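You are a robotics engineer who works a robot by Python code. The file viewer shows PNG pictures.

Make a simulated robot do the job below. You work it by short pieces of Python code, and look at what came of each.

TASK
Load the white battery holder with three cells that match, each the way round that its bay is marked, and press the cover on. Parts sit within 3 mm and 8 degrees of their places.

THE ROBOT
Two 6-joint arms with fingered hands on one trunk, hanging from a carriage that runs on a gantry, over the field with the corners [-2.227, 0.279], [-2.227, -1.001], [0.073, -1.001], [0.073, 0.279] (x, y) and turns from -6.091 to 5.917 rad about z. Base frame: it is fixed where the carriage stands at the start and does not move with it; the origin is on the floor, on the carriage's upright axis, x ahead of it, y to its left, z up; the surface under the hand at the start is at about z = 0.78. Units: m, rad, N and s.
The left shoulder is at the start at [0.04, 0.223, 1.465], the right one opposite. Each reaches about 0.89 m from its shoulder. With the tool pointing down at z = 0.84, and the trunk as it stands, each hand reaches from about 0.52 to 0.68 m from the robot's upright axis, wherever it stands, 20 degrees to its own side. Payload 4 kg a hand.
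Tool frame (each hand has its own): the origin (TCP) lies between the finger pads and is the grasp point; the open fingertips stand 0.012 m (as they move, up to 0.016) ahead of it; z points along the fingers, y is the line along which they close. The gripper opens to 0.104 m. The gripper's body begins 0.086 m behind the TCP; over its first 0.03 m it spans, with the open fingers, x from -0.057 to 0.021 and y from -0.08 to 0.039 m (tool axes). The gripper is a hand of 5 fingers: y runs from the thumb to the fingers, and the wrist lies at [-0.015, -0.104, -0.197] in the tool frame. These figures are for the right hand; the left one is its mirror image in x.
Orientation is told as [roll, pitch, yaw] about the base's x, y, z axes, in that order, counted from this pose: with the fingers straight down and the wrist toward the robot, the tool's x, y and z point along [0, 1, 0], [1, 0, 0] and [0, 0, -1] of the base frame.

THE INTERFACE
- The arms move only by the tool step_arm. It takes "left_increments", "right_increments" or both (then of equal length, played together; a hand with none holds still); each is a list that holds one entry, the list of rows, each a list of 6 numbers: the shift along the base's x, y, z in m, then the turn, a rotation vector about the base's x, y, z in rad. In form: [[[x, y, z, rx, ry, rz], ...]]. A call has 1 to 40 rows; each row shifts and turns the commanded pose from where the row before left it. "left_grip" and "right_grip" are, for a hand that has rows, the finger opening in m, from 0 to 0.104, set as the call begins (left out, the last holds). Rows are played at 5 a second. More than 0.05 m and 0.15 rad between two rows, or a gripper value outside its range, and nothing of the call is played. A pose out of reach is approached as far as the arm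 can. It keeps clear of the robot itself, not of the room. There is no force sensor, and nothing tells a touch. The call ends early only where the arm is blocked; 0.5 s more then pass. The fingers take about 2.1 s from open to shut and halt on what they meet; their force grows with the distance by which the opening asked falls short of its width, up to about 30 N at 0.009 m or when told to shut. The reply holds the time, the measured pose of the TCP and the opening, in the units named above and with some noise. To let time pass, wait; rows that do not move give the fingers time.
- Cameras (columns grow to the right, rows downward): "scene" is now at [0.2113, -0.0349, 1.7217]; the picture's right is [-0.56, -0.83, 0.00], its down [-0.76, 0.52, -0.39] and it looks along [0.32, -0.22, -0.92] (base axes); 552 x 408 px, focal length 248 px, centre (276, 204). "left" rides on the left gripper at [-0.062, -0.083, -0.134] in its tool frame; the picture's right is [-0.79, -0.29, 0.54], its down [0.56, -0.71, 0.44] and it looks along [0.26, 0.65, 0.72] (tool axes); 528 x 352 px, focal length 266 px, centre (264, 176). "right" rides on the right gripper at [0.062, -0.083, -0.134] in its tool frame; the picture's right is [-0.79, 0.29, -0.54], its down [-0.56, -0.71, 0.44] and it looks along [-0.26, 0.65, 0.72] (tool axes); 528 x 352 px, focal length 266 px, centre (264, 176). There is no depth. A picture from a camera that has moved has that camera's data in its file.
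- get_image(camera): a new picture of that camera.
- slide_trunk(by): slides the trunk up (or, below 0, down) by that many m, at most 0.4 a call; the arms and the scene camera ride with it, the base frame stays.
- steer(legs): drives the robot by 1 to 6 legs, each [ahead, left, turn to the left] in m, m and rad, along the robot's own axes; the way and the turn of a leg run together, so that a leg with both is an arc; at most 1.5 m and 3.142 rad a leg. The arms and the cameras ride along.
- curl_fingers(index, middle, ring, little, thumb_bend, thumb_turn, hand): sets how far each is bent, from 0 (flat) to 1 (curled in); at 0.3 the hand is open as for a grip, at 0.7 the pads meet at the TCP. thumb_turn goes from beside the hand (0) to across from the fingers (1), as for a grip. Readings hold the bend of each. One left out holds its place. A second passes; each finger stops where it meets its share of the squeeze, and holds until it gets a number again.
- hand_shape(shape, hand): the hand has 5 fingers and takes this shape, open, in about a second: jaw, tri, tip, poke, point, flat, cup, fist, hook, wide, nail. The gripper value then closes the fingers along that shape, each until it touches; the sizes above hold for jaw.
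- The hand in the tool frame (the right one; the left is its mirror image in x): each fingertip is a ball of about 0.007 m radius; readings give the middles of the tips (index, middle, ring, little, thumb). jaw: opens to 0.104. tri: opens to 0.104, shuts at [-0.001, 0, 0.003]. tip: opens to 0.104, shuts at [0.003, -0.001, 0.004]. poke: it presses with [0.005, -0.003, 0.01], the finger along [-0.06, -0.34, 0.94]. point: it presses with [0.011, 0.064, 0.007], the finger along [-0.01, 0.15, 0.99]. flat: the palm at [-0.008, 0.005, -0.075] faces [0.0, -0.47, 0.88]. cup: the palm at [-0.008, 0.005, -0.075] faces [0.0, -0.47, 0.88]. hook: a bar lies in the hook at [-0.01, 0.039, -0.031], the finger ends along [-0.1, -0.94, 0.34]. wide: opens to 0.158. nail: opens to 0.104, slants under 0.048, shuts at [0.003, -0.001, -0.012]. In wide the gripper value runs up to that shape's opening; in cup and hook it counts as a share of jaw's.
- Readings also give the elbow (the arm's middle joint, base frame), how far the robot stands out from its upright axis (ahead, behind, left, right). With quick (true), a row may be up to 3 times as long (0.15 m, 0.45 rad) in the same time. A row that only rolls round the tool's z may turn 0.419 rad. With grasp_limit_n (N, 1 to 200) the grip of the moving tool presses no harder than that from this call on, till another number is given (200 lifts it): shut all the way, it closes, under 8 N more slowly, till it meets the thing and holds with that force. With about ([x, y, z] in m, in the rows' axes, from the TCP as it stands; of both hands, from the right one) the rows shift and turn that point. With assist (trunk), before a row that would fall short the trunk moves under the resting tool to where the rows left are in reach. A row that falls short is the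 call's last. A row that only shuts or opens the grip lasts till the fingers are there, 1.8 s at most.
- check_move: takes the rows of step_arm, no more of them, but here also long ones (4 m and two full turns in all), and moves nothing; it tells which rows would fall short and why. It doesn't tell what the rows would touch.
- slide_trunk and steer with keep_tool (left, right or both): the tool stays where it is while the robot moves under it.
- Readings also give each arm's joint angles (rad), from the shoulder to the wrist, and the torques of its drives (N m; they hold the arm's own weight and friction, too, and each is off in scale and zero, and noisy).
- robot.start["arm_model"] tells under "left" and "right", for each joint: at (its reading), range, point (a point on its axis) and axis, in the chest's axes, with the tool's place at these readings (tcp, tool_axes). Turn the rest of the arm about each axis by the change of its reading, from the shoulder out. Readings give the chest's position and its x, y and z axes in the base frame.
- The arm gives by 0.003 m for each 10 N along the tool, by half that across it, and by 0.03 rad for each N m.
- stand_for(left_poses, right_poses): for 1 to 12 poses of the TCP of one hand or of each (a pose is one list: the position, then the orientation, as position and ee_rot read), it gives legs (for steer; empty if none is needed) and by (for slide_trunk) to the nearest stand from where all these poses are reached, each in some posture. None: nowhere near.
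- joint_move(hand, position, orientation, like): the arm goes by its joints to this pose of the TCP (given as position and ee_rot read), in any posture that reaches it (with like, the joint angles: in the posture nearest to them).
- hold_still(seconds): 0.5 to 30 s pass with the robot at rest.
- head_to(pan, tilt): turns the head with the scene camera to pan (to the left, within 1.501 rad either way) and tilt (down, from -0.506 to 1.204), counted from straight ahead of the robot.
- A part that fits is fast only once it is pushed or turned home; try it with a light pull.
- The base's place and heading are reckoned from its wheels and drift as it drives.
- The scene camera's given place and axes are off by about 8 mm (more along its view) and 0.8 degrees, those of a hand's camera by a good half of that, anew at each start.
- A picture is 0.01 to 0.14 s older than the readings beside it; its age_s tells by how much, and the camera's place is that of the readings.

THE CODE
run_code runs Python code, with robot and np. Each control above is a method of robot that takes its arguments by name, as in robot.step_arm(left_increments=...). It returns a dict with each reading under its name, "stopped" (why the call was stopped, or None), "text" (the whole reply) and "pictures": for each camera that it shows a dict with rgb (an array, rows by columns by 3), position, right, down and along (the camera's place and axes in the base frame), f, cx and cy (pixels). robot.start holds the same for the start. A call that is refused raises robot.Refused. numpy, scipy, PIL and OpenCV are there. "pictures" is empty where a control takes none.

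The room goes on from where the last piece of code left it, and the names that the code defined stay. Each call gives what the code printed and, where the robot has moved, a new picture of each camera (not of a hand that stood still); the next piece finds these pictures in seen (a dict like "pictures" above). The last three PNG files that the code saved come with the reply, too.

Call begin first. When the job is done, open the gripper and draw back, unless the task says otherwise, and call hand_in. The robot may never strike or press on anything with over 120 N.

Request:
begin()

```text
The code runs in /workdir/runs/start0.
clock: 0.0
left_position: [0.5926, 0.4243, 1.0431]
left_ee_rot: [0.002, 0.0, 0.001]
left_finger_gap: 0.1038
left_shape: jaw
left_bend: [0.3, 0.3, 0.3, 0.3, 0.3, 0.98]
left_fingertips: [[-0.0108, 0.0579, 0.0033], [0.0099, 0.0583, 0.0039], [0.0317, 0.0594, 0.0003], [0.0551, 0.0547, -0.0179], [-0.0005, -0.0589, 0.0016]]
left_joint angles: [0.382, 0.391, 0.0, 1.471, 0.403, -1.215, -0.04]
left_joint torques: [19.85, 9.43, 0.01, 5.8, -0.91, 1.08, -0.12]
left_elbow: [0.1849, 0.3548, 1.183]
right_position: [0.3687, -0.4173, 1.0512]
right_ee_rot: [0.0, 0.0, 0.001]
right_finger_gap: 0.1034
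right_shape: jaw
right_bend: [0.3, 0.3, 0.3, 0.3, 0.3, 0.98]
right_fingertips: [[0.0118, 0.0583, 0.0024], [-0.0094, 0.0589, 0.0037], [-0.0311, 0.0599, -0.0005], [-0.0555, 0.0549, -0.0181], [-0.0002, -0.0584, 0.002]]
right_joint angles: [-0.658, 1.127, 0.0, 2.204, 0.347, -0.78, 0.86]
right_joint torques: [4.78, 11.91, 1.19, 6.07, -1.54, 0.4, 0.18]
right_elbow: [-0.0265, -0.5354, 1.3288]
trunk travel left (down, up): [-0.638, 0.162]
robot x, y, heading: [-0.0021, -0.0016, 0.0]
stands out: [0.668, 0.102, 0.487, 0.615]
chest position: [0.0003, 0.0006, 1.4649]
chest axes: [[1.0, 0.0, 0.0], [0.0, 1.0, 0.0], [0.0, 0.0, 1.0]]
head pan, tilt: [-0.597, 1.173]
at 0 s; pictures: scene, right, left
```

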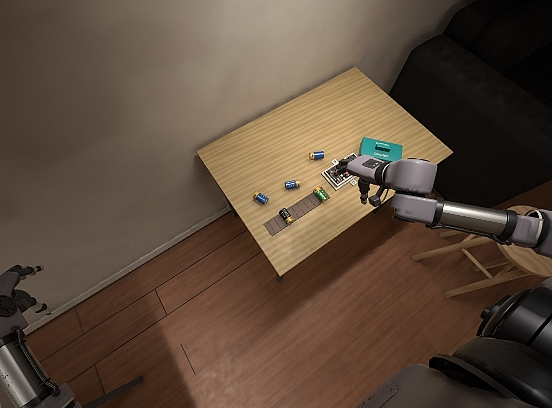

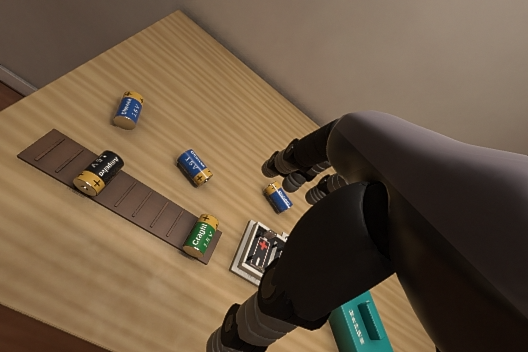

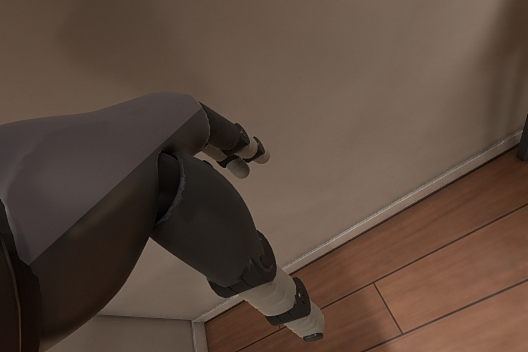

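```python
from PIL import Image
import json
s=robot.start
print(s.keys())
print(s['arm_model'])
for k,p in s['pictures'].items():
    print(k,{a:b for a,b in p.items() if a!='rgb'})
def crop(p,box,sc,name):
    im=Image.fromarray(p['rgb']).crop(box)
    im=im.resize((im.width*sc,im.height*sc),Image.BICUBIC)
    im.save(name)
crop(s['pictures']['scene'],(230,110,430,260),6,'a.png')
crop(s['pictures']['right'],(0,60,400,352),3,'b.png')
```

```text
dict_keys(['stopped', 'text', 'clock', 'left_position', 'left_ee_rot', 'left_finger_gap', 'left_shape', 'left_bend', 'left_fingertips', 'left_joint angles', 'left_joint torques', 'left_elbow', 'right_position', 'right_ee_rot', 'right_finger_gap', 'right_shape', 'right_bend', 'right_fingertips', 'right_joint angles', 'right_joint torques', 'right_elbow', 'trunk travel left (down, up)', 'robot x, y, heading', 'stands out', 'chest position', 'chest axes', 'head pan, tilt', 'pictures', 'arm_model'])
{'left': {'at': [0.38188, 0.39026, 0.0, 1.47079, 0.40247, -1.21423, -0.04049], 'range': [[-1.15192, 2.96706], [-0.40143, 2.56563], [0.0, 0.0], [0.03491, 2.51327], [-2.86234, 2.86234], [-2.00713, 2.00713], [-3.00197, 3.00197]], 'point': [[0.04, 0.1524, 0.0], [0.04, 0.223, 0.0], [0.0756, 0.2623, -0.0886], [0.1867, 0.3539, -0.284], [0.2889, 0.3691, -0.2829], [0.488, 0.4396, -0.2245], [0.5212, 0.4396, -0.2684]], 'axis': [[0.0, -1.0, 0.0], [0.928, 0.0, 0.3726], [0.0, 0.0, 0.0], [0.1417, -0.9248, -0.353], [-0.9578, -0.038, -0.285], [0.0324, -0.9992, 0.0244], [-0.602, 0.0, 0.7985]], 'slides': [False, False, False, False, False, False, False], 'tcp': [0.5925, 0.4246, -0.4217], 'tool_axes': [[0.0, 1.0, 0.0001], [1.0, 0.0, 0.0003], [0.0003, 0.0001, -1.0]]}, 'right': {'at': [-0.65712, 1.12766, 0.0, 2.20348, 0.34819, -0.77981, 0.86062], 'range': [[-1.15192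, 2.96706], [-0.40143, 2.56563], [0.0, 0.0], [0.03491, 2.51327], [-2.86234, 2.86234], [-2.00713, 2.00713], [-3.00197, 3.00197]], 'point': [[0.04, -0.1523, 0.0], [0.04, -0.223, 0.0], [0.013, -0.3163, -0.035], [-0.0262, -0.5339, -0.1353], [0.06, -0.5031, -0.1834], [0.2646, -0.4317, -0.2162], [0.2977, -0.4316, -0.2601]], 'axis': [[0.0, -1.0, 0.0], [-0.7917, 0.0, 0.6109], [0.0, 0.0, 0.0], [0.5519, -0.4288, 0.7152], [0.7934, 0.5342, -0.2918], [0.6064, -0.6516, 0.4557], [0.6016, 0.0011, -0.7988]], 'slides': [False, False, False, False, False, False, False], 'tcp': [0.369, -0.4165, -0.4134], 'tool_axes': [[-0.0011, 1.0, 0.0006], [1.0, 0.0011, -0.0003], [-0.0003, 0.0006, -1.0]]}}
scene {'position': array([ 0.2113, -0.0349,  1.7217]), 'right': array([-0.5622, -0.827 ,  0.    ]), 'down': array([-0.7623,  0.5183, -0.3877]), 'along': array([ 0.3206, -0.218 , -0.9218]), 'f': 248.5, 'cx': 276.0, 'cy': 204.0, 'age_s': 0.051}
right {'position': array([ 0.2845, -0.3557,  1.1859]), 'right': array([ 0.2907, -0.7891,  0.5411]), 'down': array([-0.7047, -0.5591, -0.4368]), 'along': array([ 0.6472, -0.2544, -0.7186]), 'f': 265.8, 'cx': 264.0, 'cy': 176.0, 'age_s': 0.046}
left {'position': array([0.5097, 0.3625, 1.1765]), 'right': array([-0.2894, -0.7877, -0.5438]), 'down': array([-0.7059,  0.5594, -0.4347]), 'along': array([ 0.6465,  0.2581, -0.7179]), 'f': 265.8, 'cx': 264.0, 'cy': 176.0, 'age_s': 0.043}
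at 0 s; pictures: a.png, b.png
```

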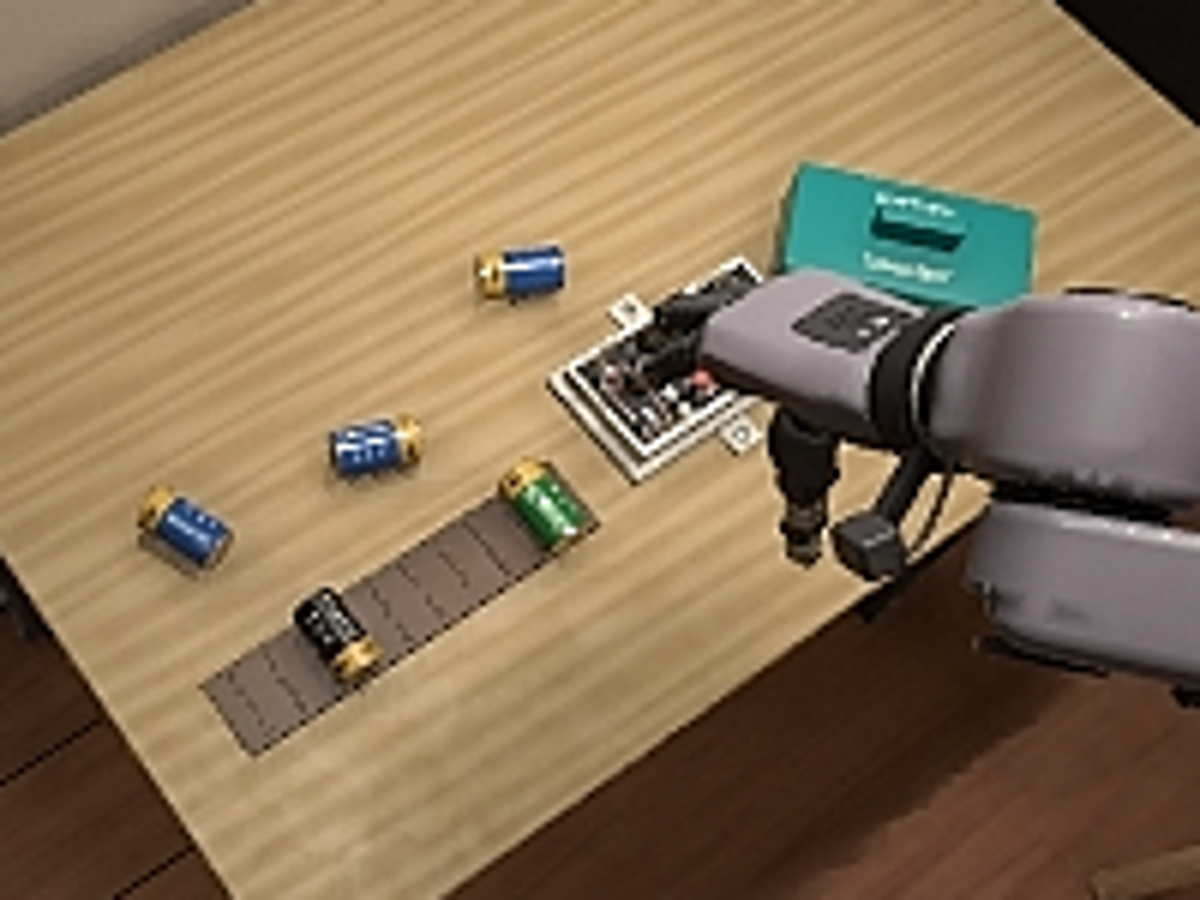

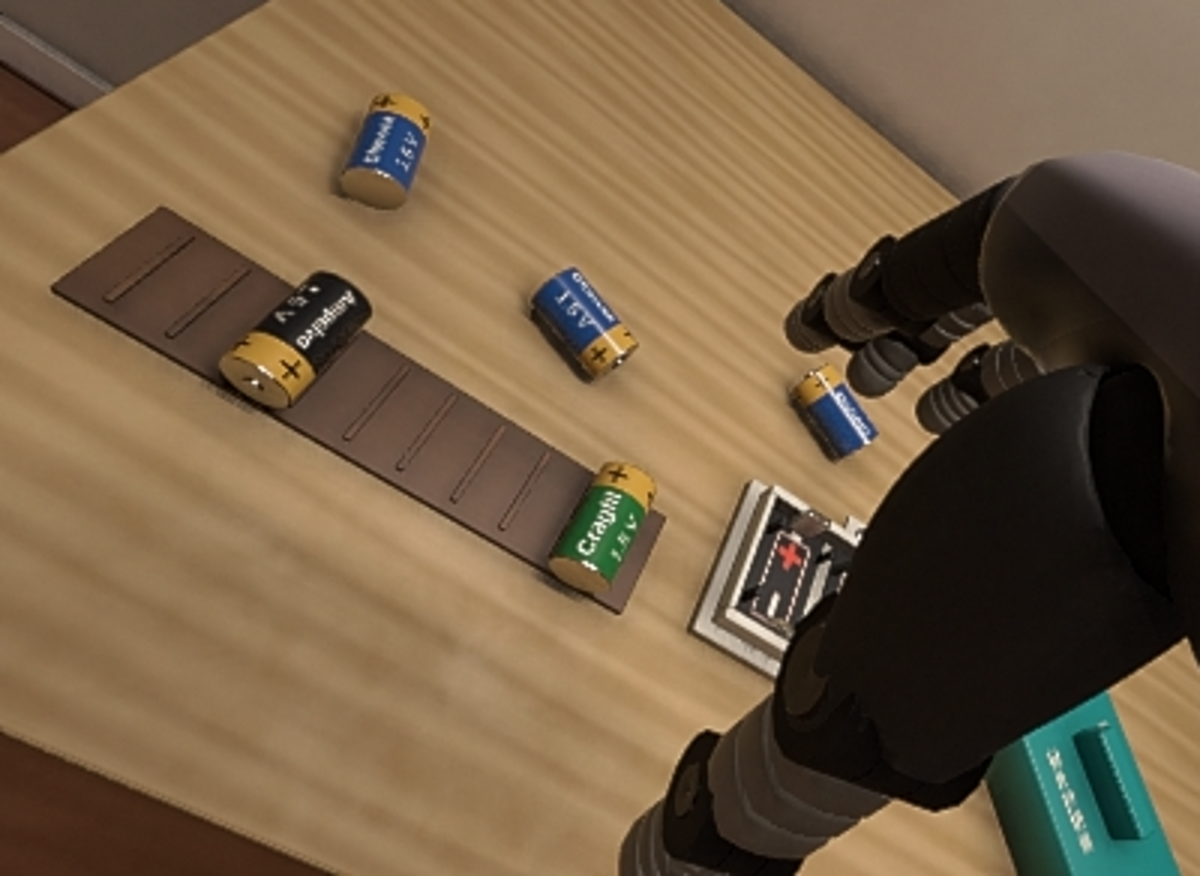

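```python
import time, cv2
from scipy.spatial.transform import Rotation as Rot
np.set_printoptions(precision=4,suppress=True)
def ray(p,u,v):
    d=np.array(p['along'])+np.array(p['right'])*(u-p['cx'])/p['f']+np.array(p['down'])*(v-p['cy'])/p['f']
    return np.array(p['position']),d/np.linalg.norm(d)
def onz(p,u,v,z):
    o,d=ray(p,u,v); return o+d*(z-o[2])/d[2]
def proj(p,X):
    d=np.array(X)-np.array(p['position'])
    w=d@np.array(p['along'])
    return np.stack([p['cx']+p['f']*(d@np.array(p['right']))/w,p['cy']+p['f']*(d@np.array(p['down']))/w],-1)
def tri(obs):
    A=np.zeros((3,3));b=np.zeros(3)
    rs=[ray(*o) for o in obs]
    for o,d in rs:
        M=np.eye(3)-np.outer(d,d);A+=M;b+=M@o
    X=np.linalg.solve(A,b)
    return X,[float(np.linalg.norm(np.cross(X-o,d))) for o,d in rs]
S0=s['pictures']['scene'];R0=s['pictures']['right']
sc=lambda x,y:(230+x/6-.5,110+y/6-.5)
rc=lambda x,y:(x/3-.5,60+y/3-.5)
for n,a,b in [('c1',(185,528),(385,150)),('c2',(375,447),(583,322)),('c3',(520,272),(835,412)),('blk',(337,633),(297,340)),('grn',(543,503),(603,527)),('strip',(253,755),(52,290)),('strip2',(202,686),(162,207)),('strip3',(600,524),(620,612)),('hold',(548,380),(752,482)),('hold2',(636,482),(690,630))]:
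    print(n,tri([(S0,*sc(*a)),(R0,*rc(*b))]))
for n,a in [('cover',(915,235)),('hold',(680,370))]:
    print(n,onz(S0,*sc(*a),0.8))
for a in [(197,151),(357,67),(452,152),(280,276)]:
    print(onz(S0,*a,0.78))
```

```text
c1 (array([ 0.6016, -0.2209,  0.7716]), [0.0016818946768077999, 0.001681894676807809])
c2 (array([ 0.5815, -0.3699,  0.7652]), [0.0014114570897303014, 0.0014114570897302357])
c3 (array([ 0.6497, -0.5589,  0.7492]), [0.0011610516785260465, 0.0011610516785257761])
blk (array([ 0.4738, -0.2619,  0.7768]), [0.004264649238449266, 0.0042646492384491065])
grn (array([ 0.4785, -0.4442,  0.7576]), [0.0035955130906136596, 0.0035955130906137394])
strip (array([ 0.4399, -0.1708,  0.7633]), [0.0026880551699813167, 0.002688055169981369])
strip2 (array([ 0.501 , -0.1694,  0.762 ]), [0.001187281560484001, 0.0011872815604841139])
strip3 (array([ 0.451 , -0.4817,  0.7283]), [0.0023400287681795825, 0.0023400287681796706])
hold (array([ 0.5669, -0.5234,  0.736 ]), [0.000520148188687656, 0.0005201481886874739])
hold2 (array([ 0.4662, -0.5309,  0.7166]), [0.0020096829180613236, 0.00200968291806142])
cover [ 0.4877 -0.7919  0.8   ]
hold [ 0.4973 -0.5737  0.8   ]
[ 0.9541 -0.1086  0.78  ]
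[ 0.9529 -1.0634  0.78  ]
[ 0.3031 -1.0567  0.78  ]
[ 0.2939 -0.1088  0.78  ]
at 0 s; pictures: none, as the robot has not moved
```

```python
RT0=np.array([[0,1,0],[1,0,0],[0,0,-1.]]).T
def R_of(rpy): return Rot.from_euler('xyz',rpy).as_matrix()@RT0
def rpy_of(R): return Rot.from_matrix(R@RT0.T).as_euler('xyz')
last={'r':s}
def upd(r):
    last['r']=r
    if r.get('stopped'): print('STOPPED',r['stopped'])
    return r
def pose(h='right'):
    r=last['r']; return np.array(r[h+'_position']),R_of(r[h+'_ee_rot'])
def st(h='right'):
    r=last['r']
    print(h,'pos',r[h+'_position'],'rot',r[h+'_ee_rot'],'gap',r[h+'_finger_gap'],'q',r[h+'_joint angles'],'t',r['clock'])
r=upd(robot.steer(legs=[[0,-0.35,0]]))
print(r['text'])
r=upd(robot.head_to(pan=-0.3,tilt=1.15))
```

```text
clock: 2.5
left_position: [0.5977, 0.0783, 1.0429]
left_ee_rot: [0.002, 0.0, -0.014]
left_finger_gap: 0.1038
left_shape: jaw
left_bend: [0.3, 0.3, 0.3, 0.3, 0.3, 0.98]
left_fingertips: [[-0.0108, 0.0579, 0.0033], [0.0099, 0.0583, 0.0039], [0.0317, 0.0594, 0.0003], [0.0551, 0.0547, -0.0179], [-0.0005, -0.0589, 0.0016]]
left_joint angles: [0.382, 0.391, 0.0, 1.471, 0.403, -1.215, -0.04]
left_joint torques: [19.97, 9.84, 0.14, 5.75, -1.0, 1.06, -0.1]
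left_elbow: [0.1911, 0.0155, 1.1824]
right_position: [0.3604, -0.7598, 1.0506]
right_ee_rot: [0.001, 0.0, -0.014]
right_finger_gap: 0.1034
right_shape: jaw
right_bend: [0.3, 0.3, 0.3, 0.3, 0.3, 0.98]
right_fingertips: [[0.0118, 0.0583, 0.0024], [-0.0094, 0.0589, 0.0037], [-0.0311, 0.0599, -0.0005], [-0.0555, 0.0549, -0.0181], [-0.0002, -0.0584, 0.002]]
right_joint angles: [-0.658, 1.127, 0.0, 2.204, 0.347, -0.78, 0.86]
right_joint torques: [5.19, 11.81, 0.94, 6.07, -1.49, 0.39, 0.22]
right_elbow: [-0.037, -0.8719, 1.329]
trunk travel left (down, up): [-0.638, 0.162]
robot x, y, heading: [-0.0032, -0.3337, -0.015]
stands out: [0.668, 0.102, 0.487, 0.615]
chest position: [-0.0029, -0.3375, 1.4649]
chest axes: [[0.9999, -0.0155, 0.0], [0.0155, 0.9999, -0.0002], [0.0, 0.0002, 1.0]]
head pan, tilt: [-0.597, 1.173]
at 4 s; pictures: scene, right, left
```

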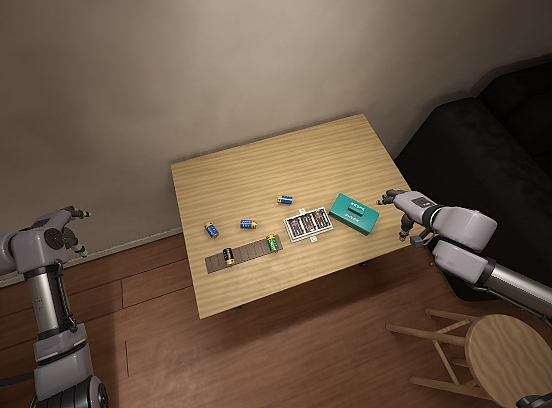

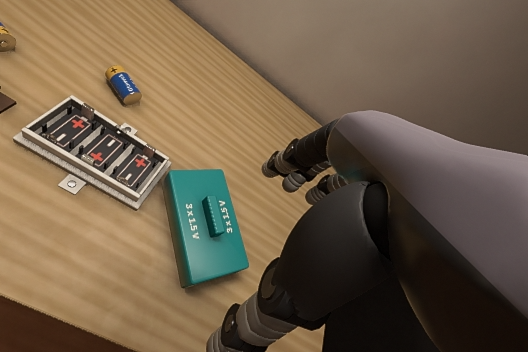

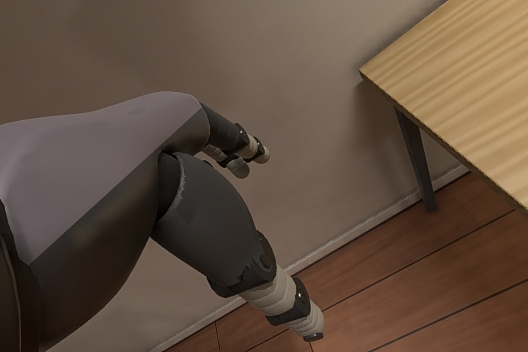

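```python
V={}
V['r1']=seen['right'];V['s1']=seen['scene']
crop(seen['right'],(0,50,270,300),4,'a.png')
crop(seen['scene'],(190,170,400,290),6,'b.png')
for k in seen: print(k,{a:b for a,b in seen[k].items() if a!='rgb'})
```

```text
scene {'position': array([ 0.2184, -0.3605,  1.7231]), 'right': array([-0.3121, -0.95  ,  0.    ]), 'down': array([-0.8669,  0.2848, -0.4091]), 'along': array([ 0.3886, -0.1277, -0.9125]), 'f': 248.5, 'cx': 276.0, 'cy': 204.0, 'age_s': 0.045}
right {'position': array([ 0.2758, -0.6979,  1.1856]), 'right': array([ 0.2786, -0.7936,  0.5409]), 'down': array([-0.7142, -0.5478, -0.4357]), 'along': array([ 0.6421, -0.2649, -0.7194]), 'f': 265.8, 'cx': 264.0, 'cy': 176.0, 'age_s': 0.04}
left {'position': array([0.5129, 0.015 , 1.1768]), 'right': array([-0.2999, -0.7849, -0.5422]), 'down': array([-0.698 ,  0.5681, -0.4362]), 'along': array([ 0.6503,  0.2476, -0.7182]), 'f': 265.8, 'cx': 264.0, 'cy': 176.0, 'age_s': 0.037}
at 4 s; pictures: a.png, b.png
```

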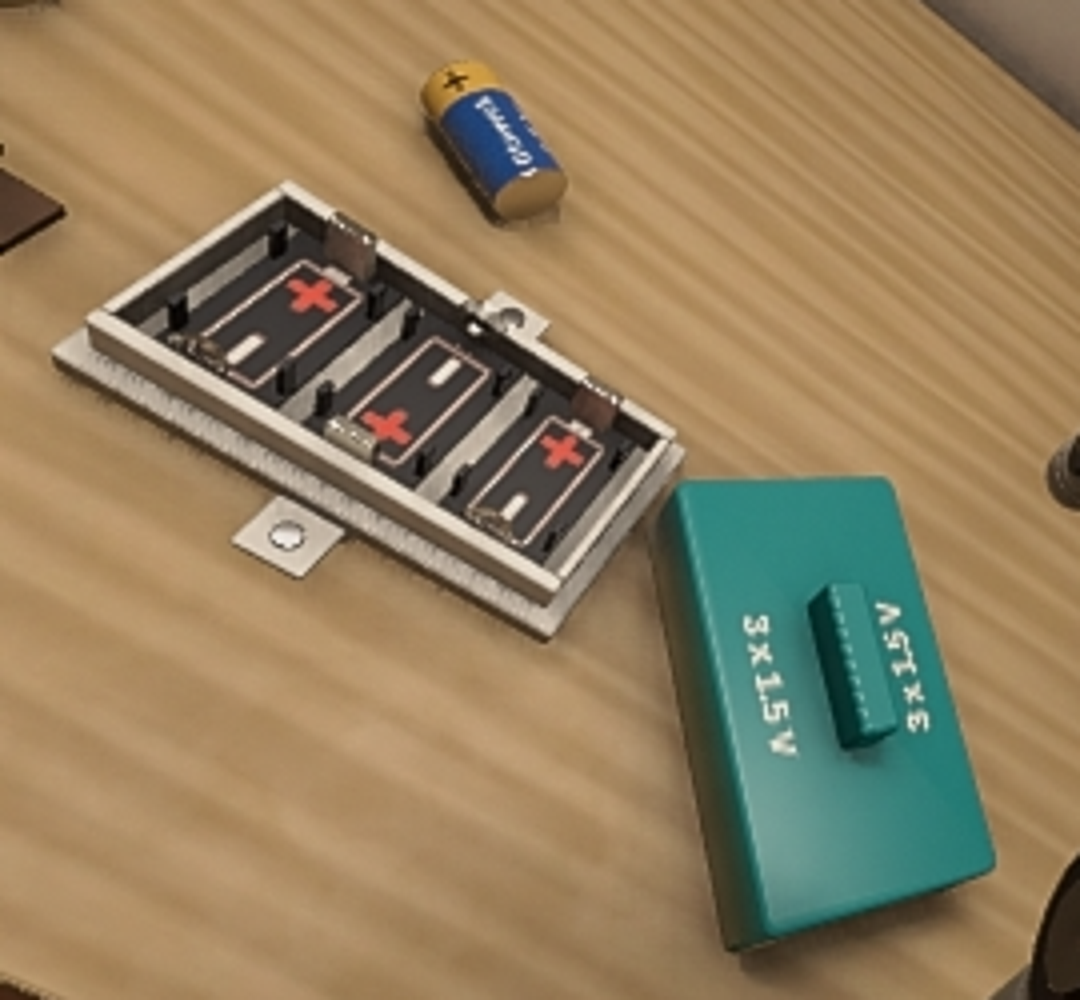

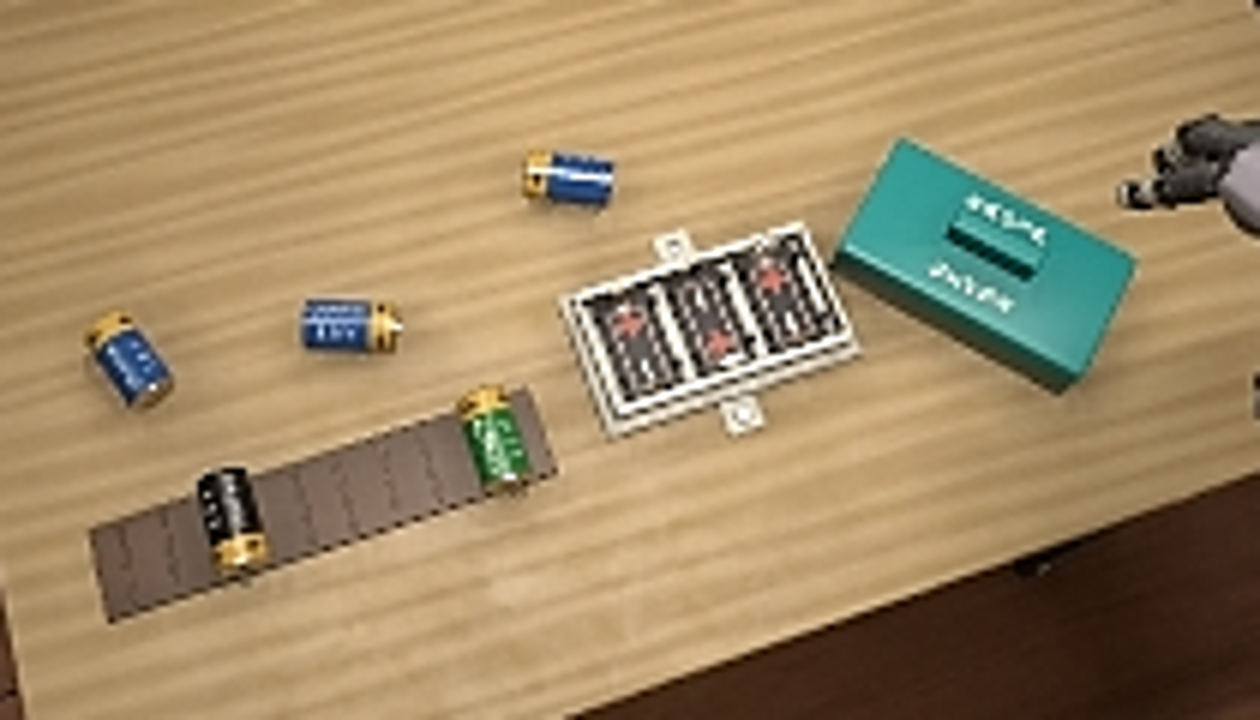

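```python
from scipy.optimize import least_squares
AM=s['arm_model']
def fk(h,q,chest=None):
    m=AM[h];R=np.eye(3);t=np.zeros(3);pts=[]
    for i in range(7):
        a=np.array(m['axis'][i]);p=np.array(m['point'][i])
        pts.append(R@p+t)
        if np.linalg.norm(a)<1e-6: continue
        Ri=Rot.from_rotvec(a/np.linalg.norm(a)*(q[i]-m['at'][i])).as_matrix()
        t=t+R@(p-Ri@p);R=R@Ri
    P=R@np.array(m['tcp'])+t;Rt=R@np.array(m['tool_axes']).T
    if chest is None: chest=(np.array(last['r']['chest position']),np.array(last['r']['chest axes']))
    c,A=chest
    return c+A.T@P,A.T@Rt,[c+A.T@p for p in pts]
for h in ['left','right']:
    P,R,_=fk(h,last['r'][h+'_joint angles']);print(P,rpy_of(R),last['r'][h+'_position'],last['r'][h+'_ee_rot'])
print(last['r']['chest axes'])
```

```text
[0.5961 0.0779 1.0434] [-0.      0.0001 -0.0151] [0.5977, 0.078, 1.0429] [0.002, 0.0, -0.014]
[ 0.3594 -0.7598  1.0513] [-0.      0.0004 -0.0137] [0.3604, -0.7601, 1.0505] [0.001, 0.0, -0.014]
[[0.9999, -0.0155, 0.0], [0.0155, 0.9999, 0.0], [0.0, 0.0, 1.0]]
at 4 s; pictures: none, as the robot has not moved
```

```python
IDX=[0,1,3,4,5,6]
def fkq(h,x,chest):
    q=np.zeros(7);q[IDX]=x;return fk(h,q,chest)
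def chest_now(dz=0,dx=0,dy=0):
    return (np.array(last['r']['chest position'])+[dx,dy,dz],np.array(last['r']['chest axes']))
def ik(h,P,R,q0=None,chest=None):
    if chest is None: chest=chest_now()
    rg=np.array(AM[h]['range'])[IDX]
    if q0 is None: q0=last['r'][h+'_joint angles']
    x0=np.clip(np.array(q0)[IDX],rg[:,0]+1e-3,rg[:,1]-1e-3)
    def f(x):
        p,r,_=fkq(h,x,chest);return np.r_[p-P,0.2*Rot.from_matrix(r@R.T).as_rotvec()]
    o=least_squares(f,x0,bounds=(rg[:,0],rg[:,1]),max_nfev=40,xtol=1e-5,ftol=1e-5)
    q=np.zeros(7);q[IDX]=o.x
    marg=min((o.x-rg[:,0]).min(),(rg[:,1]-o.x).min())
    return q,np.linalg.norm(o.fun),marg
t0=time.time()
for dz in [0,-0.1,-0.2]:
  for name,P in [('hold',[0.50,-0.58,0.80])]:
    print('dz',dz,name)
    for sgn in [1,-1]:
        q=None
        for yaw in np.arange(0,181,22.5)*sgn:
            q,e,m=ik('right',np.array(P),R_of([0,0,np.radians(yaw)]),q,chest_now(dz))
            print('  ',yaw,round(e,4),round(m,2),q[IDX].round(2))
print(time.time()-t0)
```

```text
dz 0 hold
   0.0 0.0 0.33 [ 0.15 -0.07  1.08 -0.09 -0.58  0.03]
   22.5 0.0 0.42 [ 0.19  0.02  1.11  0.39 -0.73 -0.62]
   45.0 0.0 0.49 [ 0.3   0.09  0.99  0.69 -0.92 -1.13]
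   67.5 0.0 0.51 [ 0.49  0.11  0.7   0.81 -1.1  -1.59]
   90.0 0.0126 0.28 [ 0.71  0.1   0.32  0.77 -1.18 -2.01]
   112.5 0.0311 0.26 [ 0.74  0.06  0.3   0.62 -1.29 -2.27]
   135.0 0.0449 0.23 [ 0.76  0.01  0.27  0.42 -1.38 -2.53]
   157.5 0.0529 0.19 [ 0.78 -0.04  0.22  0.2  -1.42 -2.8 ]
   180.0 0.0555 0.0 [ 0.78 -0.11  0.16 -0.06 -1.4  -3.  ]
   -0.0 0.0 0.33 [ 0.15 -0.07  1.08 -0.09 -0.58  0.03]
   -22.5 0.0 0.28 [ 0.16 -0.12  0.96 -0.64 -0.58  0.8 ]
   -45.0 0.0 0.24 [ 0.22 -0.16  0.82 -0.93 -0.76  1.38]
   -67.5 0.0 0.21 [ 0.35 -0.19  0.61 -1.   -0.98  1.81]
   -90.0 0.0 0.07 [ 0.64 -0.2   0.1  -0.94 -1.09  2.29]
   -112.5 0.0201 0.01 [ 0.71 -0.2   0.05 -0.74 -1.19  2.52]
   -135.0 0.037 0.05 [ 0.74 -0.18  0.09 -0.51 -1.29  2.73]
   -157.5 0.0487 0.04 [ 0.77 -0.15  0.13 -0.28 -1.37  2.96]
   -180.0 0.066 0.0 [ 0.79 -0.06  0.17  0.04 -1.41  3.  ]
dz -0.1 hold
   0.0 0.0 0.31 [ 0.07 -0.09  1.51 -0.08 -0.93 -0.01]
   22.5 0.0 0.42 [ 0.1   0.02  1.53  0.3  -1.04 -0.48]
   45.0 0.0 0.5 [ 0.19  0.1   1.46  0.59 -1.21 -0.89]
   67.5 0.0 0.54 [ 0.31  0.14  1.3   0.74 -1.4  -1.27]
   90.0 0.0 0.41 [ 0.46  0.13  1.08  0.76 -1.59 -1.65]
   112.5 0.0 0.29 [ 0.65  0.08  0.76  0.64 -1.71 -2.04]
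   135.0 0.0035 0.24 [ 0.89  0.02  0.27  0.44 -1.65 -2.47]
   157.5 0.0121 0.19 [ 0.91 -0.04  0.23  0.22 -1.69 -2.76]
   180.0 0.0167 0.0 [ 0.92 -0.11  0.16 -0.02 -1.67 -3.  ]
   -0.0 0.0 0.31 [ 0.07 -0.09  1.51 -0.08 -0.93 -0.01]
   -22.5 0.0 0.23 [ 0.07 -0.18  1.43 -0.48 -0.92  0.51]
   -45.0 0.0 0.17 [ 0.13 -0.23  1.3  -0.77 -1.04  1.02]
   -67.5 0.0 0.14 [ 0.22 -0.26  1.14 -0.91 -1.24  1.45]
   -90.0 0.0 0.14 [ 0.36 -0.26  0.95 -0.89 -1.46  1.83]
   -112.5 0.0 0.16 [ 0.52 -0.24  0.72 -0.75 -1.63  2.21]
   -135.0 0.0 0.2 [ 0.72 -0.2   0.41 -0.52 -1.7   2.6 ]
   -157.5 0.0072 0.06 [ 0.9  -0.16  0.13 -0.25 -1.65  2.94]
   -180.0 0.0427 0.0 [ 0.94 -0.06  0.12  0.03 -1.66  3.  ]
dz -0.2 hold
   0.0 0.0 0.29 [ 0.09 -0.12  1.81 -0.09 -1.26 -0.04]
   22.5 0.0 0.42 [ 0.12  0.02  1.82  0.27 -1.34 -0.38]
   45.0 0.0 0.53 [ 0.19  0.13  1.76  0.57 -1.47 -0.71]
   67.5 0.0 0.37 [ 0.3   0.18  1.63  0.77 -1.64 -1.05]
   90.0 0.0 0.17 [ 0.43  0.16  1.45  0.83 -1.84 -1.41]
   112.5 0.004 0.0 [ 0.56  0.11  1.24  0.75 -2.01 -1.79]
   135.0 0.0252 0.0 [ 0.86  0.03  0.62  0.49 -2.01 -2.3 ]
   157.5 0.0195 0.0 [ 0.97 -0.04  0.38  0.25 -2.01 -2.7 ]
   180.0 0.0196 0.0 [ 0.98 -0.11  0.32  0.   -2.01 -3.  ]
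   -0.0 0.0 0.29 [ 0.09 -0.12  1.81 -0.09 -1.26 -0.04]
   -22.5 0.0 0.17 [ 0.1  -0.23  1.73 -0.45 -1.22  0.35]
   -45.0 0.0 0.1 [ 0.14 -0.3   1.61 -0.75 -1.28  0.78]
   -67.5 0.0 0.08 [ 0.23 -0.32  1.45 -0.92 -1.45  1.2 ]
   -90.0 0.0 0.09 [ 0.35 -0.31  1.28 -0.94 -1.67  1.59]
   -112.5 0.0 0.12 [ 0.48 -0.28  1.1  -0.84 -1.88  1.97]
   -135.0 0.0096 0.0 [ 0.6  -0.24  0.92 -0.64 -2.01  2.38]
   -157.5 0.0221 0.0 [ 0.89 -0.17  0.42 -0.28 -2.01  2.88]
   -180.0 0.0463 0.0 [ 0.97 -0.08  0.33 -0.02 -2.01  3.  ]
2.400709867477417
at 4 s; pictures: none, as the robot has not moved
```

```python
def rows_to(P0,R0,P1,R1,ds=0.03,da=0.12,n=None):
    dp=np.array(P1)-P0;rv=Rot.from_matrix(R1@R0.T).as_rotvec()
    if n is None: n=max(1,int(np.ceil(max(np.linalg.norm(dp)/ds,np.linalg.norm(rv)/da))))
    return [list(map(float,np.r_[dp/n,rv/n]))]*n
def play(h,rows,grip=None,**kw):
    r=None
    for i in range(0,len(rows),40):
        a={h+'_increments':[rows[i:i+40]]}
        if grip is not None and i==0: a[h+'_grip']=float(grip)
        r=upd(robot.step_arm(**a,**kw))
        if r.get('stopped'): break
    return r
def goto(h,P,R,grip=None,ds=0.03,da=0.12,n=None,**kw):
    P0,R0=pose(h)
    r=play(h,rows_to(P0,R0,P,R,ds,da,n),grip,**kw)
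    P1,R1=pose(h)
    e=np.array(P)-P1;ea=Rot.from_matrix(R@R1.T).as_rotvec()
    print('goto err mm',(e*1000).round(1),'mrad',(ea*1000).round(0))
    return r
def snap(name,cam='right'):
    r=robot.get_image(camera=cam)
    p=r['pictures'][cam]
    if cam in('left','right') and cam+'_position' in r:
        p['P']=np.array(r[cam+'_position']);p['R']=R_of(r[cam+'_ee_rot'])
    p['cam']=cam
    V[name]=p
    return p
r=upd(robot.slide_trunk(by=-0.1));st();st('left')
goto('right',[0.50,-0.70,0.93],R_of([0,0,0]));st()
r=robot.get_image(camera='right');print(r.keys())
```

```text
right pos [0.3603, -0.7599, 0.951] rot [0.003, 0.0, -0.014] gap 0.1034 q [-0.653, 1.121, 0.0, 2.203, 0.351, -0.784, 0.852] t 5.5
left pos [0.597, 0.0784, 0.9436] rot [0.004, -0.002, -0.014] gap 0.1038 q [0.382, 0.391, 0.0, 1.471, 0.403, -1.215, -0.04] t 5.5
goto err mm [ 1.6  1.7 -1.9] mrad [ 2. -1.  3.]
right pos [0.4984, -0.7017, 0.9319] rot [-0.002, 0.001, -0.003] gap 0.1035 q [0.087, 0.309, 0.0, 1.866, 0.276, -1.295, 0.079] t 7.2
dict_keys(['stopped', 'text', 'taken', 'pictures'])
at 7 s; pictures: scene, right, left
```

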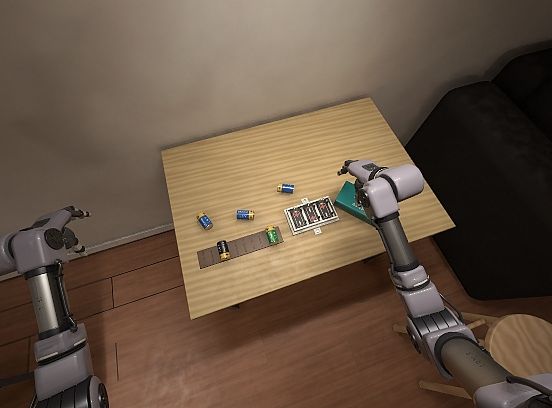

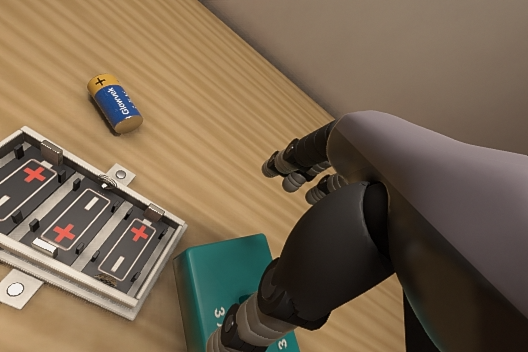

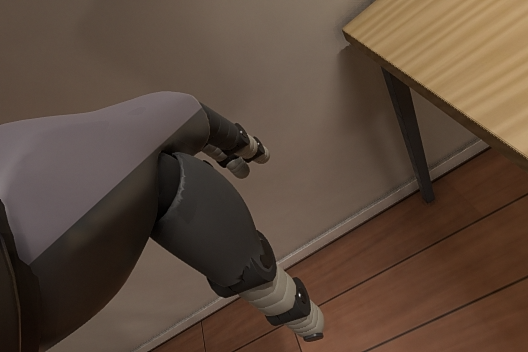

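```python
PC={'right':np.array([0.062,-0.083,-0.134]),'left':np.array([-0.062,-0.083,-0.134])}
CA={'right':np.array([[-0.79,0.29,-0.54],[-0.56,-0.71,0.44],[-0.26,0.65,0.72]]),'left':np.array([[-0.79,-0.29,0.54],[0.56,-0.71,0.44],[0.26,0.65,0.72]])}
def snap(name,cam='right',n=4):
    ps=[robot.get_image(camera=cam)['pictures'][cam] for i in range(n)]
    p=dict(ps[0])
    p['rgb']=np.mean([q['rgb'].astype(float) for q in ps],0).round().astype(np.uint8)
    for k in ['position','right','down','along']: p[k]=np.mean([q[k] for q in ps],0)
    p['sd']=np.std([q['position'] for q in ps],0)
    p['cam']=cam
    if cam!='scene': p['P'],p['R']=pose(cam)
    V[name]=p
    return p
def viewpose(h,X,R,d,uv):
    dc=np.array([(uv[0]-264)/265.8,(uv[1]-176)/265.8,1]);dc/=np.linalg.norm(dc)
    dirb=R@(CA[h].T@dc)
    cam=np.array(X)-d*dirb
    return cam-R@PC[h],dirb
H0=np.array([0.505,-0.59,0.78])
for rpy in [(0,0,0),(0,0.45,0),(0,0.3,0.8),(0,0.3,-0.8),(0,0,1.57),(0,0,-1.57)]:
    R=R_of(rpy);P,d=viewpose('right',H0,R,0.25,(135,185))
    q,e,m=ik('right',P,R);print(rpy,P,d,round(e,4),round(m,2))
```

```text
(0, 0, 0) [ 0.4789 -0.6755  0.8701] [ 0.4363  0.0939 -0.8965] 0.0 0.6
(0, 0.45, 0) [ 0.5207 -0.6755  0.8725] [ 0.0029  0.0939 -0.997 ] 0.0 0.45
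(0, 0.3, 0.8) [ 0.5675 -0.6483  0.8738] [ 0.0385  0.1744 -0.9854] 0.0 0.52
(0, 0.3, -0.8) [ 0.4449 -0.6508  0.8738] [ 0.1732 -0.0435 -0.9854] 0.0 0.41
(0, 0, 1.57) [ 0.5905 -0.6161  0.8701] [-0.0936  0.4364 -0.8965] 0.0 0.37
(0, 0, -1.57) [ 0.4195 -0.564   0.8701] [ 0.0943 -0.4362 -0.8965] 0.0014 0.0
at 7 s; pictures: none, as the robot has not moved
```

```python
def look(name,X,rpy,d,uv=(135,185),h='right',**kw):
    R=R_of(rpy);P,_=viewpose(h,X,R,d,uv)
    goto(h,P,R,**kw)
    upd(robot.hold_still(seconds=0.5))
    p=snap(name,h);print(name,p['sd'],P)
    return p
snap('h0')
look('h1',H0,(0,0.3,0),0.30)
look('h2',H0,(0,0.3,0.8),0.30)
look('h3',H0,(0,0.1,1.57),0.30)
for n in ['h1','h2','h3']: crop(V[n],(0,50,280,320),4,n+'.png')
```

```text
goto err mm [-0.7 -1.4  1.1] mrad [-2.  0.  1.]
h1 [0. 0. 0.] [ 0.4991 -0.6802  0.9231]
goto err mm [-1.2 -1.4  0.2] mrad [ 4. -1. -3.]
h2 [0. 0. 0.] [ 0.5656 -0.657   0.9231]
goto err mm [ 0.2  0.8 -2. ] mrad [-4.  5. -8.]
h3 [0. 0. 0.] [ 0.5951 -0.6243  0.9191]
at 14 s; pictures: scene, right, h1.png, h2.png, h3.png
```

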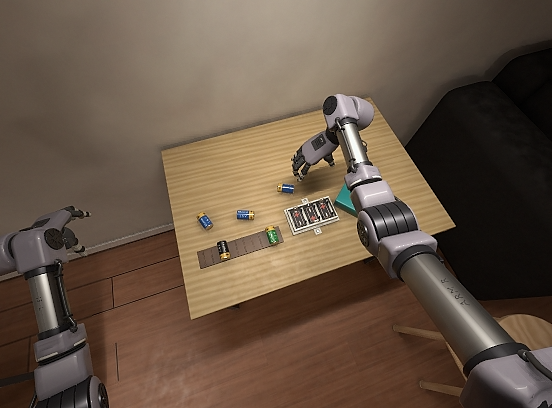

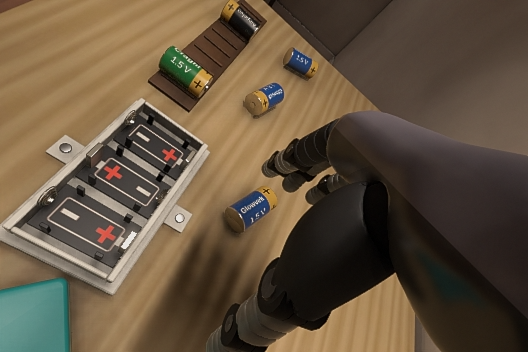

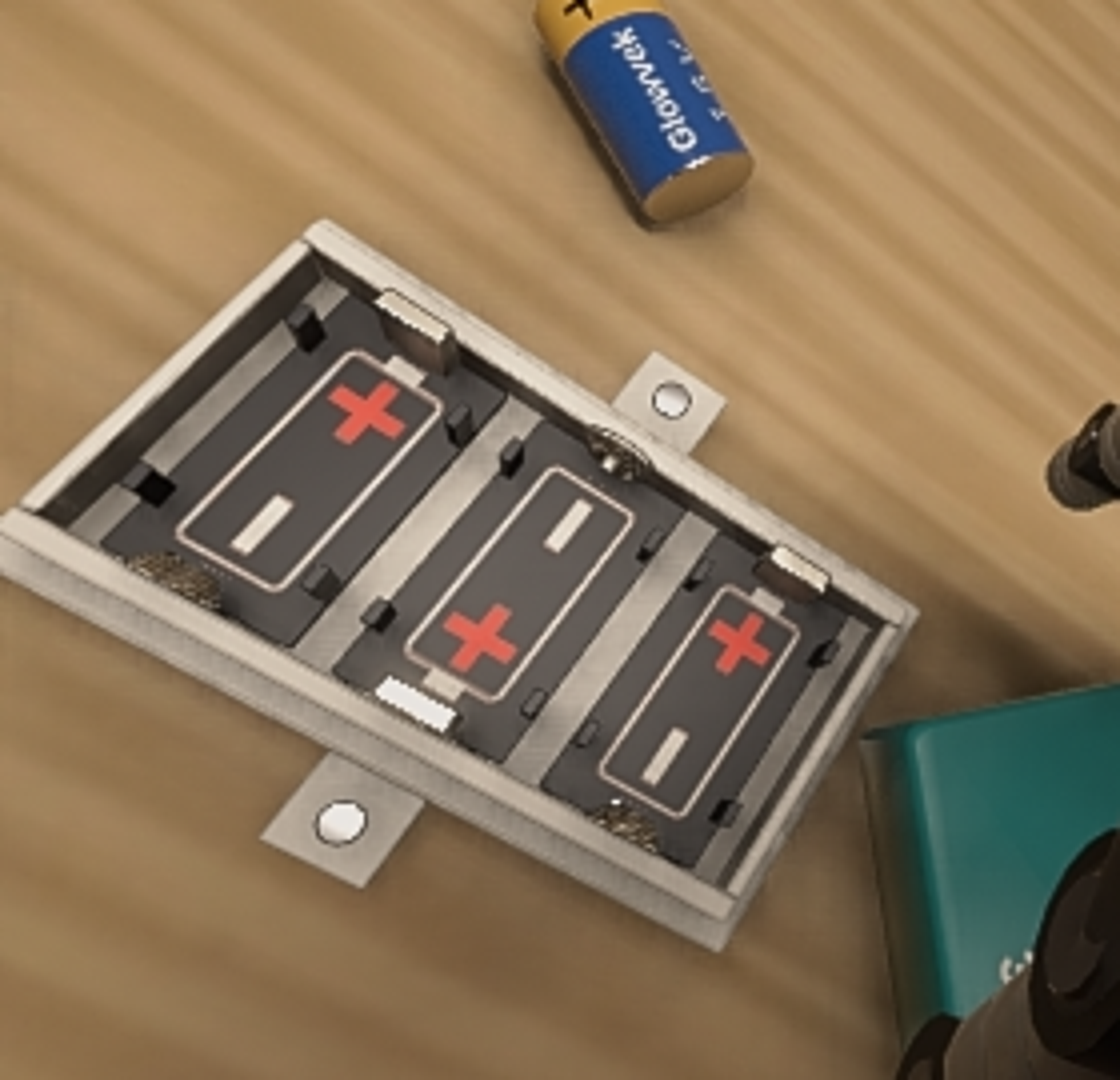

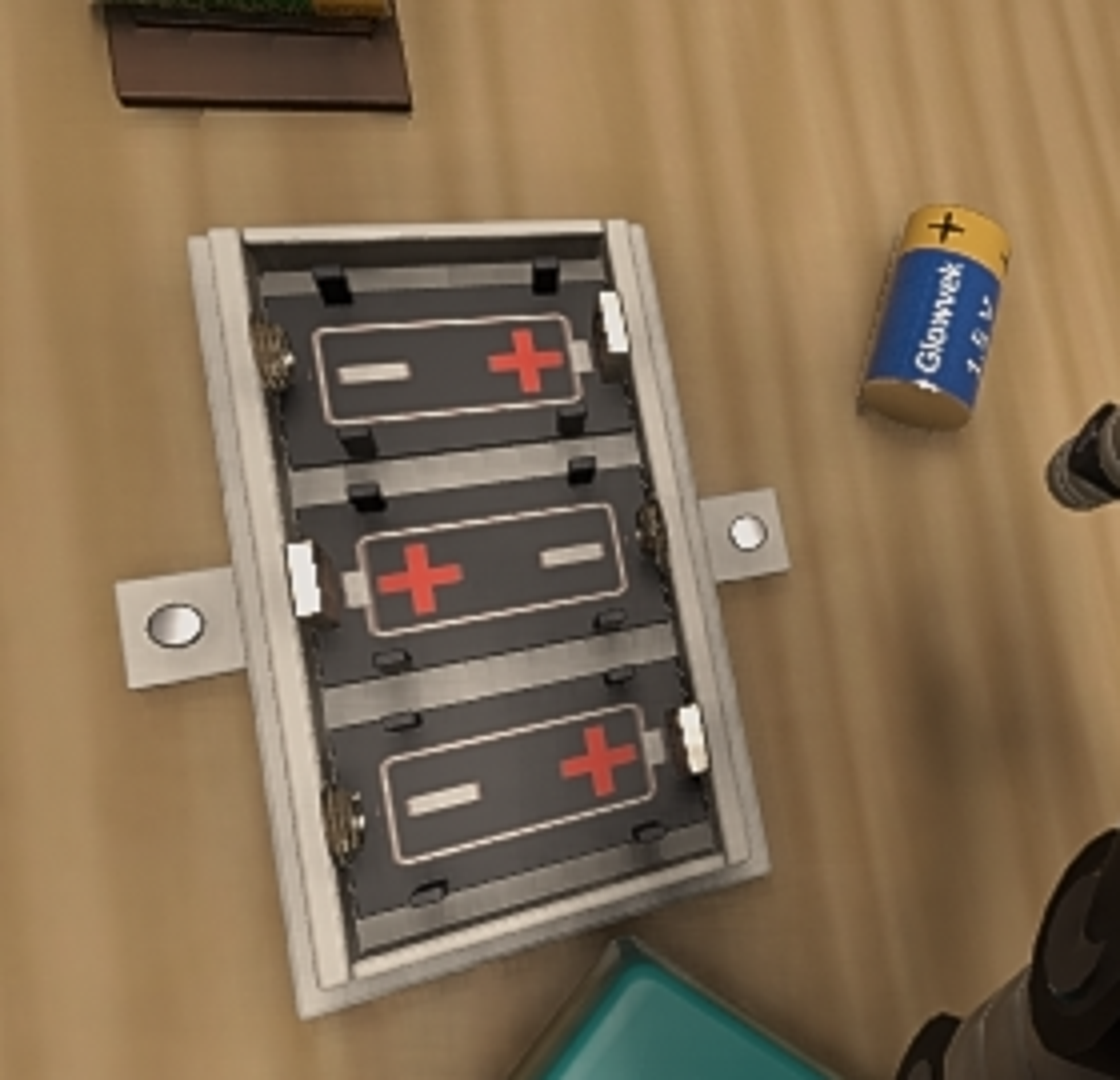

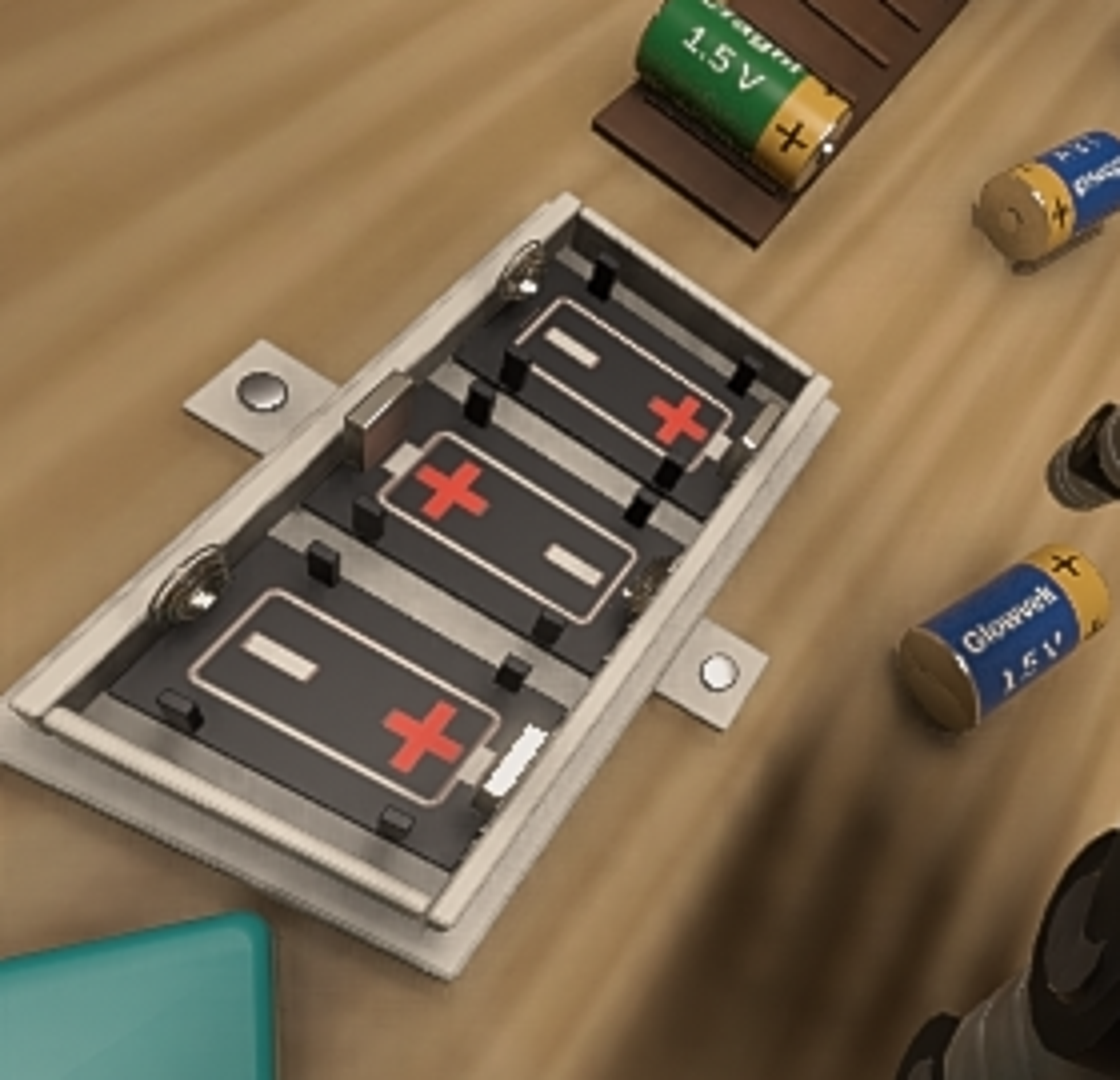

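```python
look('h4',H0,(0,0.45,0.3),0.29,uv=(160,120))
look('h5',H0,(0,0.3,-0.7),0.30)
look('h6',H0,(0,0.15,-1.3),0.30)
look('h7',H0,(0,0.0,-0.5),0.34,uv=(150,130))
def reds(p):
    im=p['rgb'].astype(float);sc=im[...,0]-np.maximum(im[...,1],im[...,2])
    m=((sc>60)&(im[...,0]>1.8*im[...,1])).astype(np.uint8)
    n,lab,stt,c=cv2.connectedComponentsWithStats(m)
    out=[]
    for i in range(1,n):
        if stt[i,4]>25:
            mm=cv2.dilate((lab==i).astype(np.uint8),np.ones((5,5)))>0
            w=np.clip(sc-10,0,None)*mm;ys,xs=np.mgrid[:im.shape[0],:im.shape[1]]
            out.append(((w*xs).sum()/w.sum(),(w*ys).sum()/w.sum(),stt[i,4]))
    return out
for n in ['h%d'%i for i in range(8)]:
    print(n,[(round(u,1),round(v,1),onz(V[n],u,v,0.785).round(3)) for u,v,a in reds(V[n])])
for n in ['h4','h5','h6']: crop(V[n],(0,30,280,300),4,n+'.png')
```

```text
goto err mm [0.6 1.  1.1] mrad [-1.  2.  7.]
h4 [0. 0. 0.] [ 0.4881 -0.7065  0.9024]
goto err mm [ 0.3 -2.4  1.2] mrad [-4.  2.  3.]
h5 [0. 0. 0.] [ 0.4424 -0.6552  0.9231]
goto err mm [-13.4  27.6  -0.9] mrad [ -55.  -35. -241.]
h6 [0. 0. 0.] [ 0.4108 -0.5879  0.9206]
goto err mm [-0.7  0.3  1. ] mrad [ 1.  4. -6.]
h7 [0. 0. 0.] [ 0.3465 -0.6359  0.9162]
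h0 [(np.float64(34.1), np.float64(173.9), array([ 0.509, -0.54 ,  0.785])), (np.float64(63.6), np.float64(232.5), array([ 0.478, -0.591,  0.785])), (np.float64(139.0), np.float64(232.7), array([ 0.508, -0.643,  0.785]))]
h1 [(np.float64(91.2), np.float64(152.5), array([ 0.507, -0.54 ,  0.785])), (np.float64(119.5), np.float64(209.1), array([ 0.476, -0.592,  0.785])), (np.float64(184.4), np.float64(210.3), array([ 0.507, -0.644,  0.785]))]
h2 [(np.float64(131.0), np.float64(139.7), array([ 0.508, -0.544,  0.785])), (np.float64(104.5), np.float64(194.2), array([ 0.477, -0.596,  0.785])), (np.float64(149.1), np.float64(239.8), array([ 0.507, -0.648,  0.785]))]
h3 [(np.float64(169.1), np.float64(154.4), array([ 0.513, -0.543,  0.785])), (np.float64(112.4), np.float64(172.1), array([ 0.482, -0.594,  0.785])), (np.float64(105.3), np.float64(233.6), array([ 0.512, -0.646,  0.785]))]
h4 [(np.float64(128.9), np.float64(73.4), array([ 0.51 , -0.542,  0.785])), (np.float64(137.7), np.float64(135.5), array([ 0.478, -0.594,  0.785])), (np.float64(198.9), np.float64(159.2), array([ 0.509, -0.646,  0.785]))]
h5 [(np.float64(188.7), np.float64(176.2), array([ 0.508, -0.641,  0.785])), (np.float64(73.7), np.float64(185.8), array([ 0.509, -0.537,  0.785])), (np.float64(139.4), np.float64(211.4), array([ 0.478, -0.589,  0.785]))]
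h6 [(np.float64(184.4), np.float64(163.9), array([ 0.509, -0.642,  0.785])), (np.float64(80.5), np.float64(207.0), array([ 0.51 , -0.538,  0.785])), (np.float64(152.9), np.float64(210.4), array([ 0.478, -0.59 ,  0.785]))]
h7 [(np.float64(104.6), np.float64(109.0), array([ 0.513, -0.542,  0.785])), (np.float64(197.6), np.float64(133.2), array([ 0.512, -0.645,  0.785])), (np.float64(152.8), np.float64(142.5), array([ 0.483, -0.593,  0.785]))]
at 23 s; pictures: scene, right, h4.png, h5.png, h6.png
```

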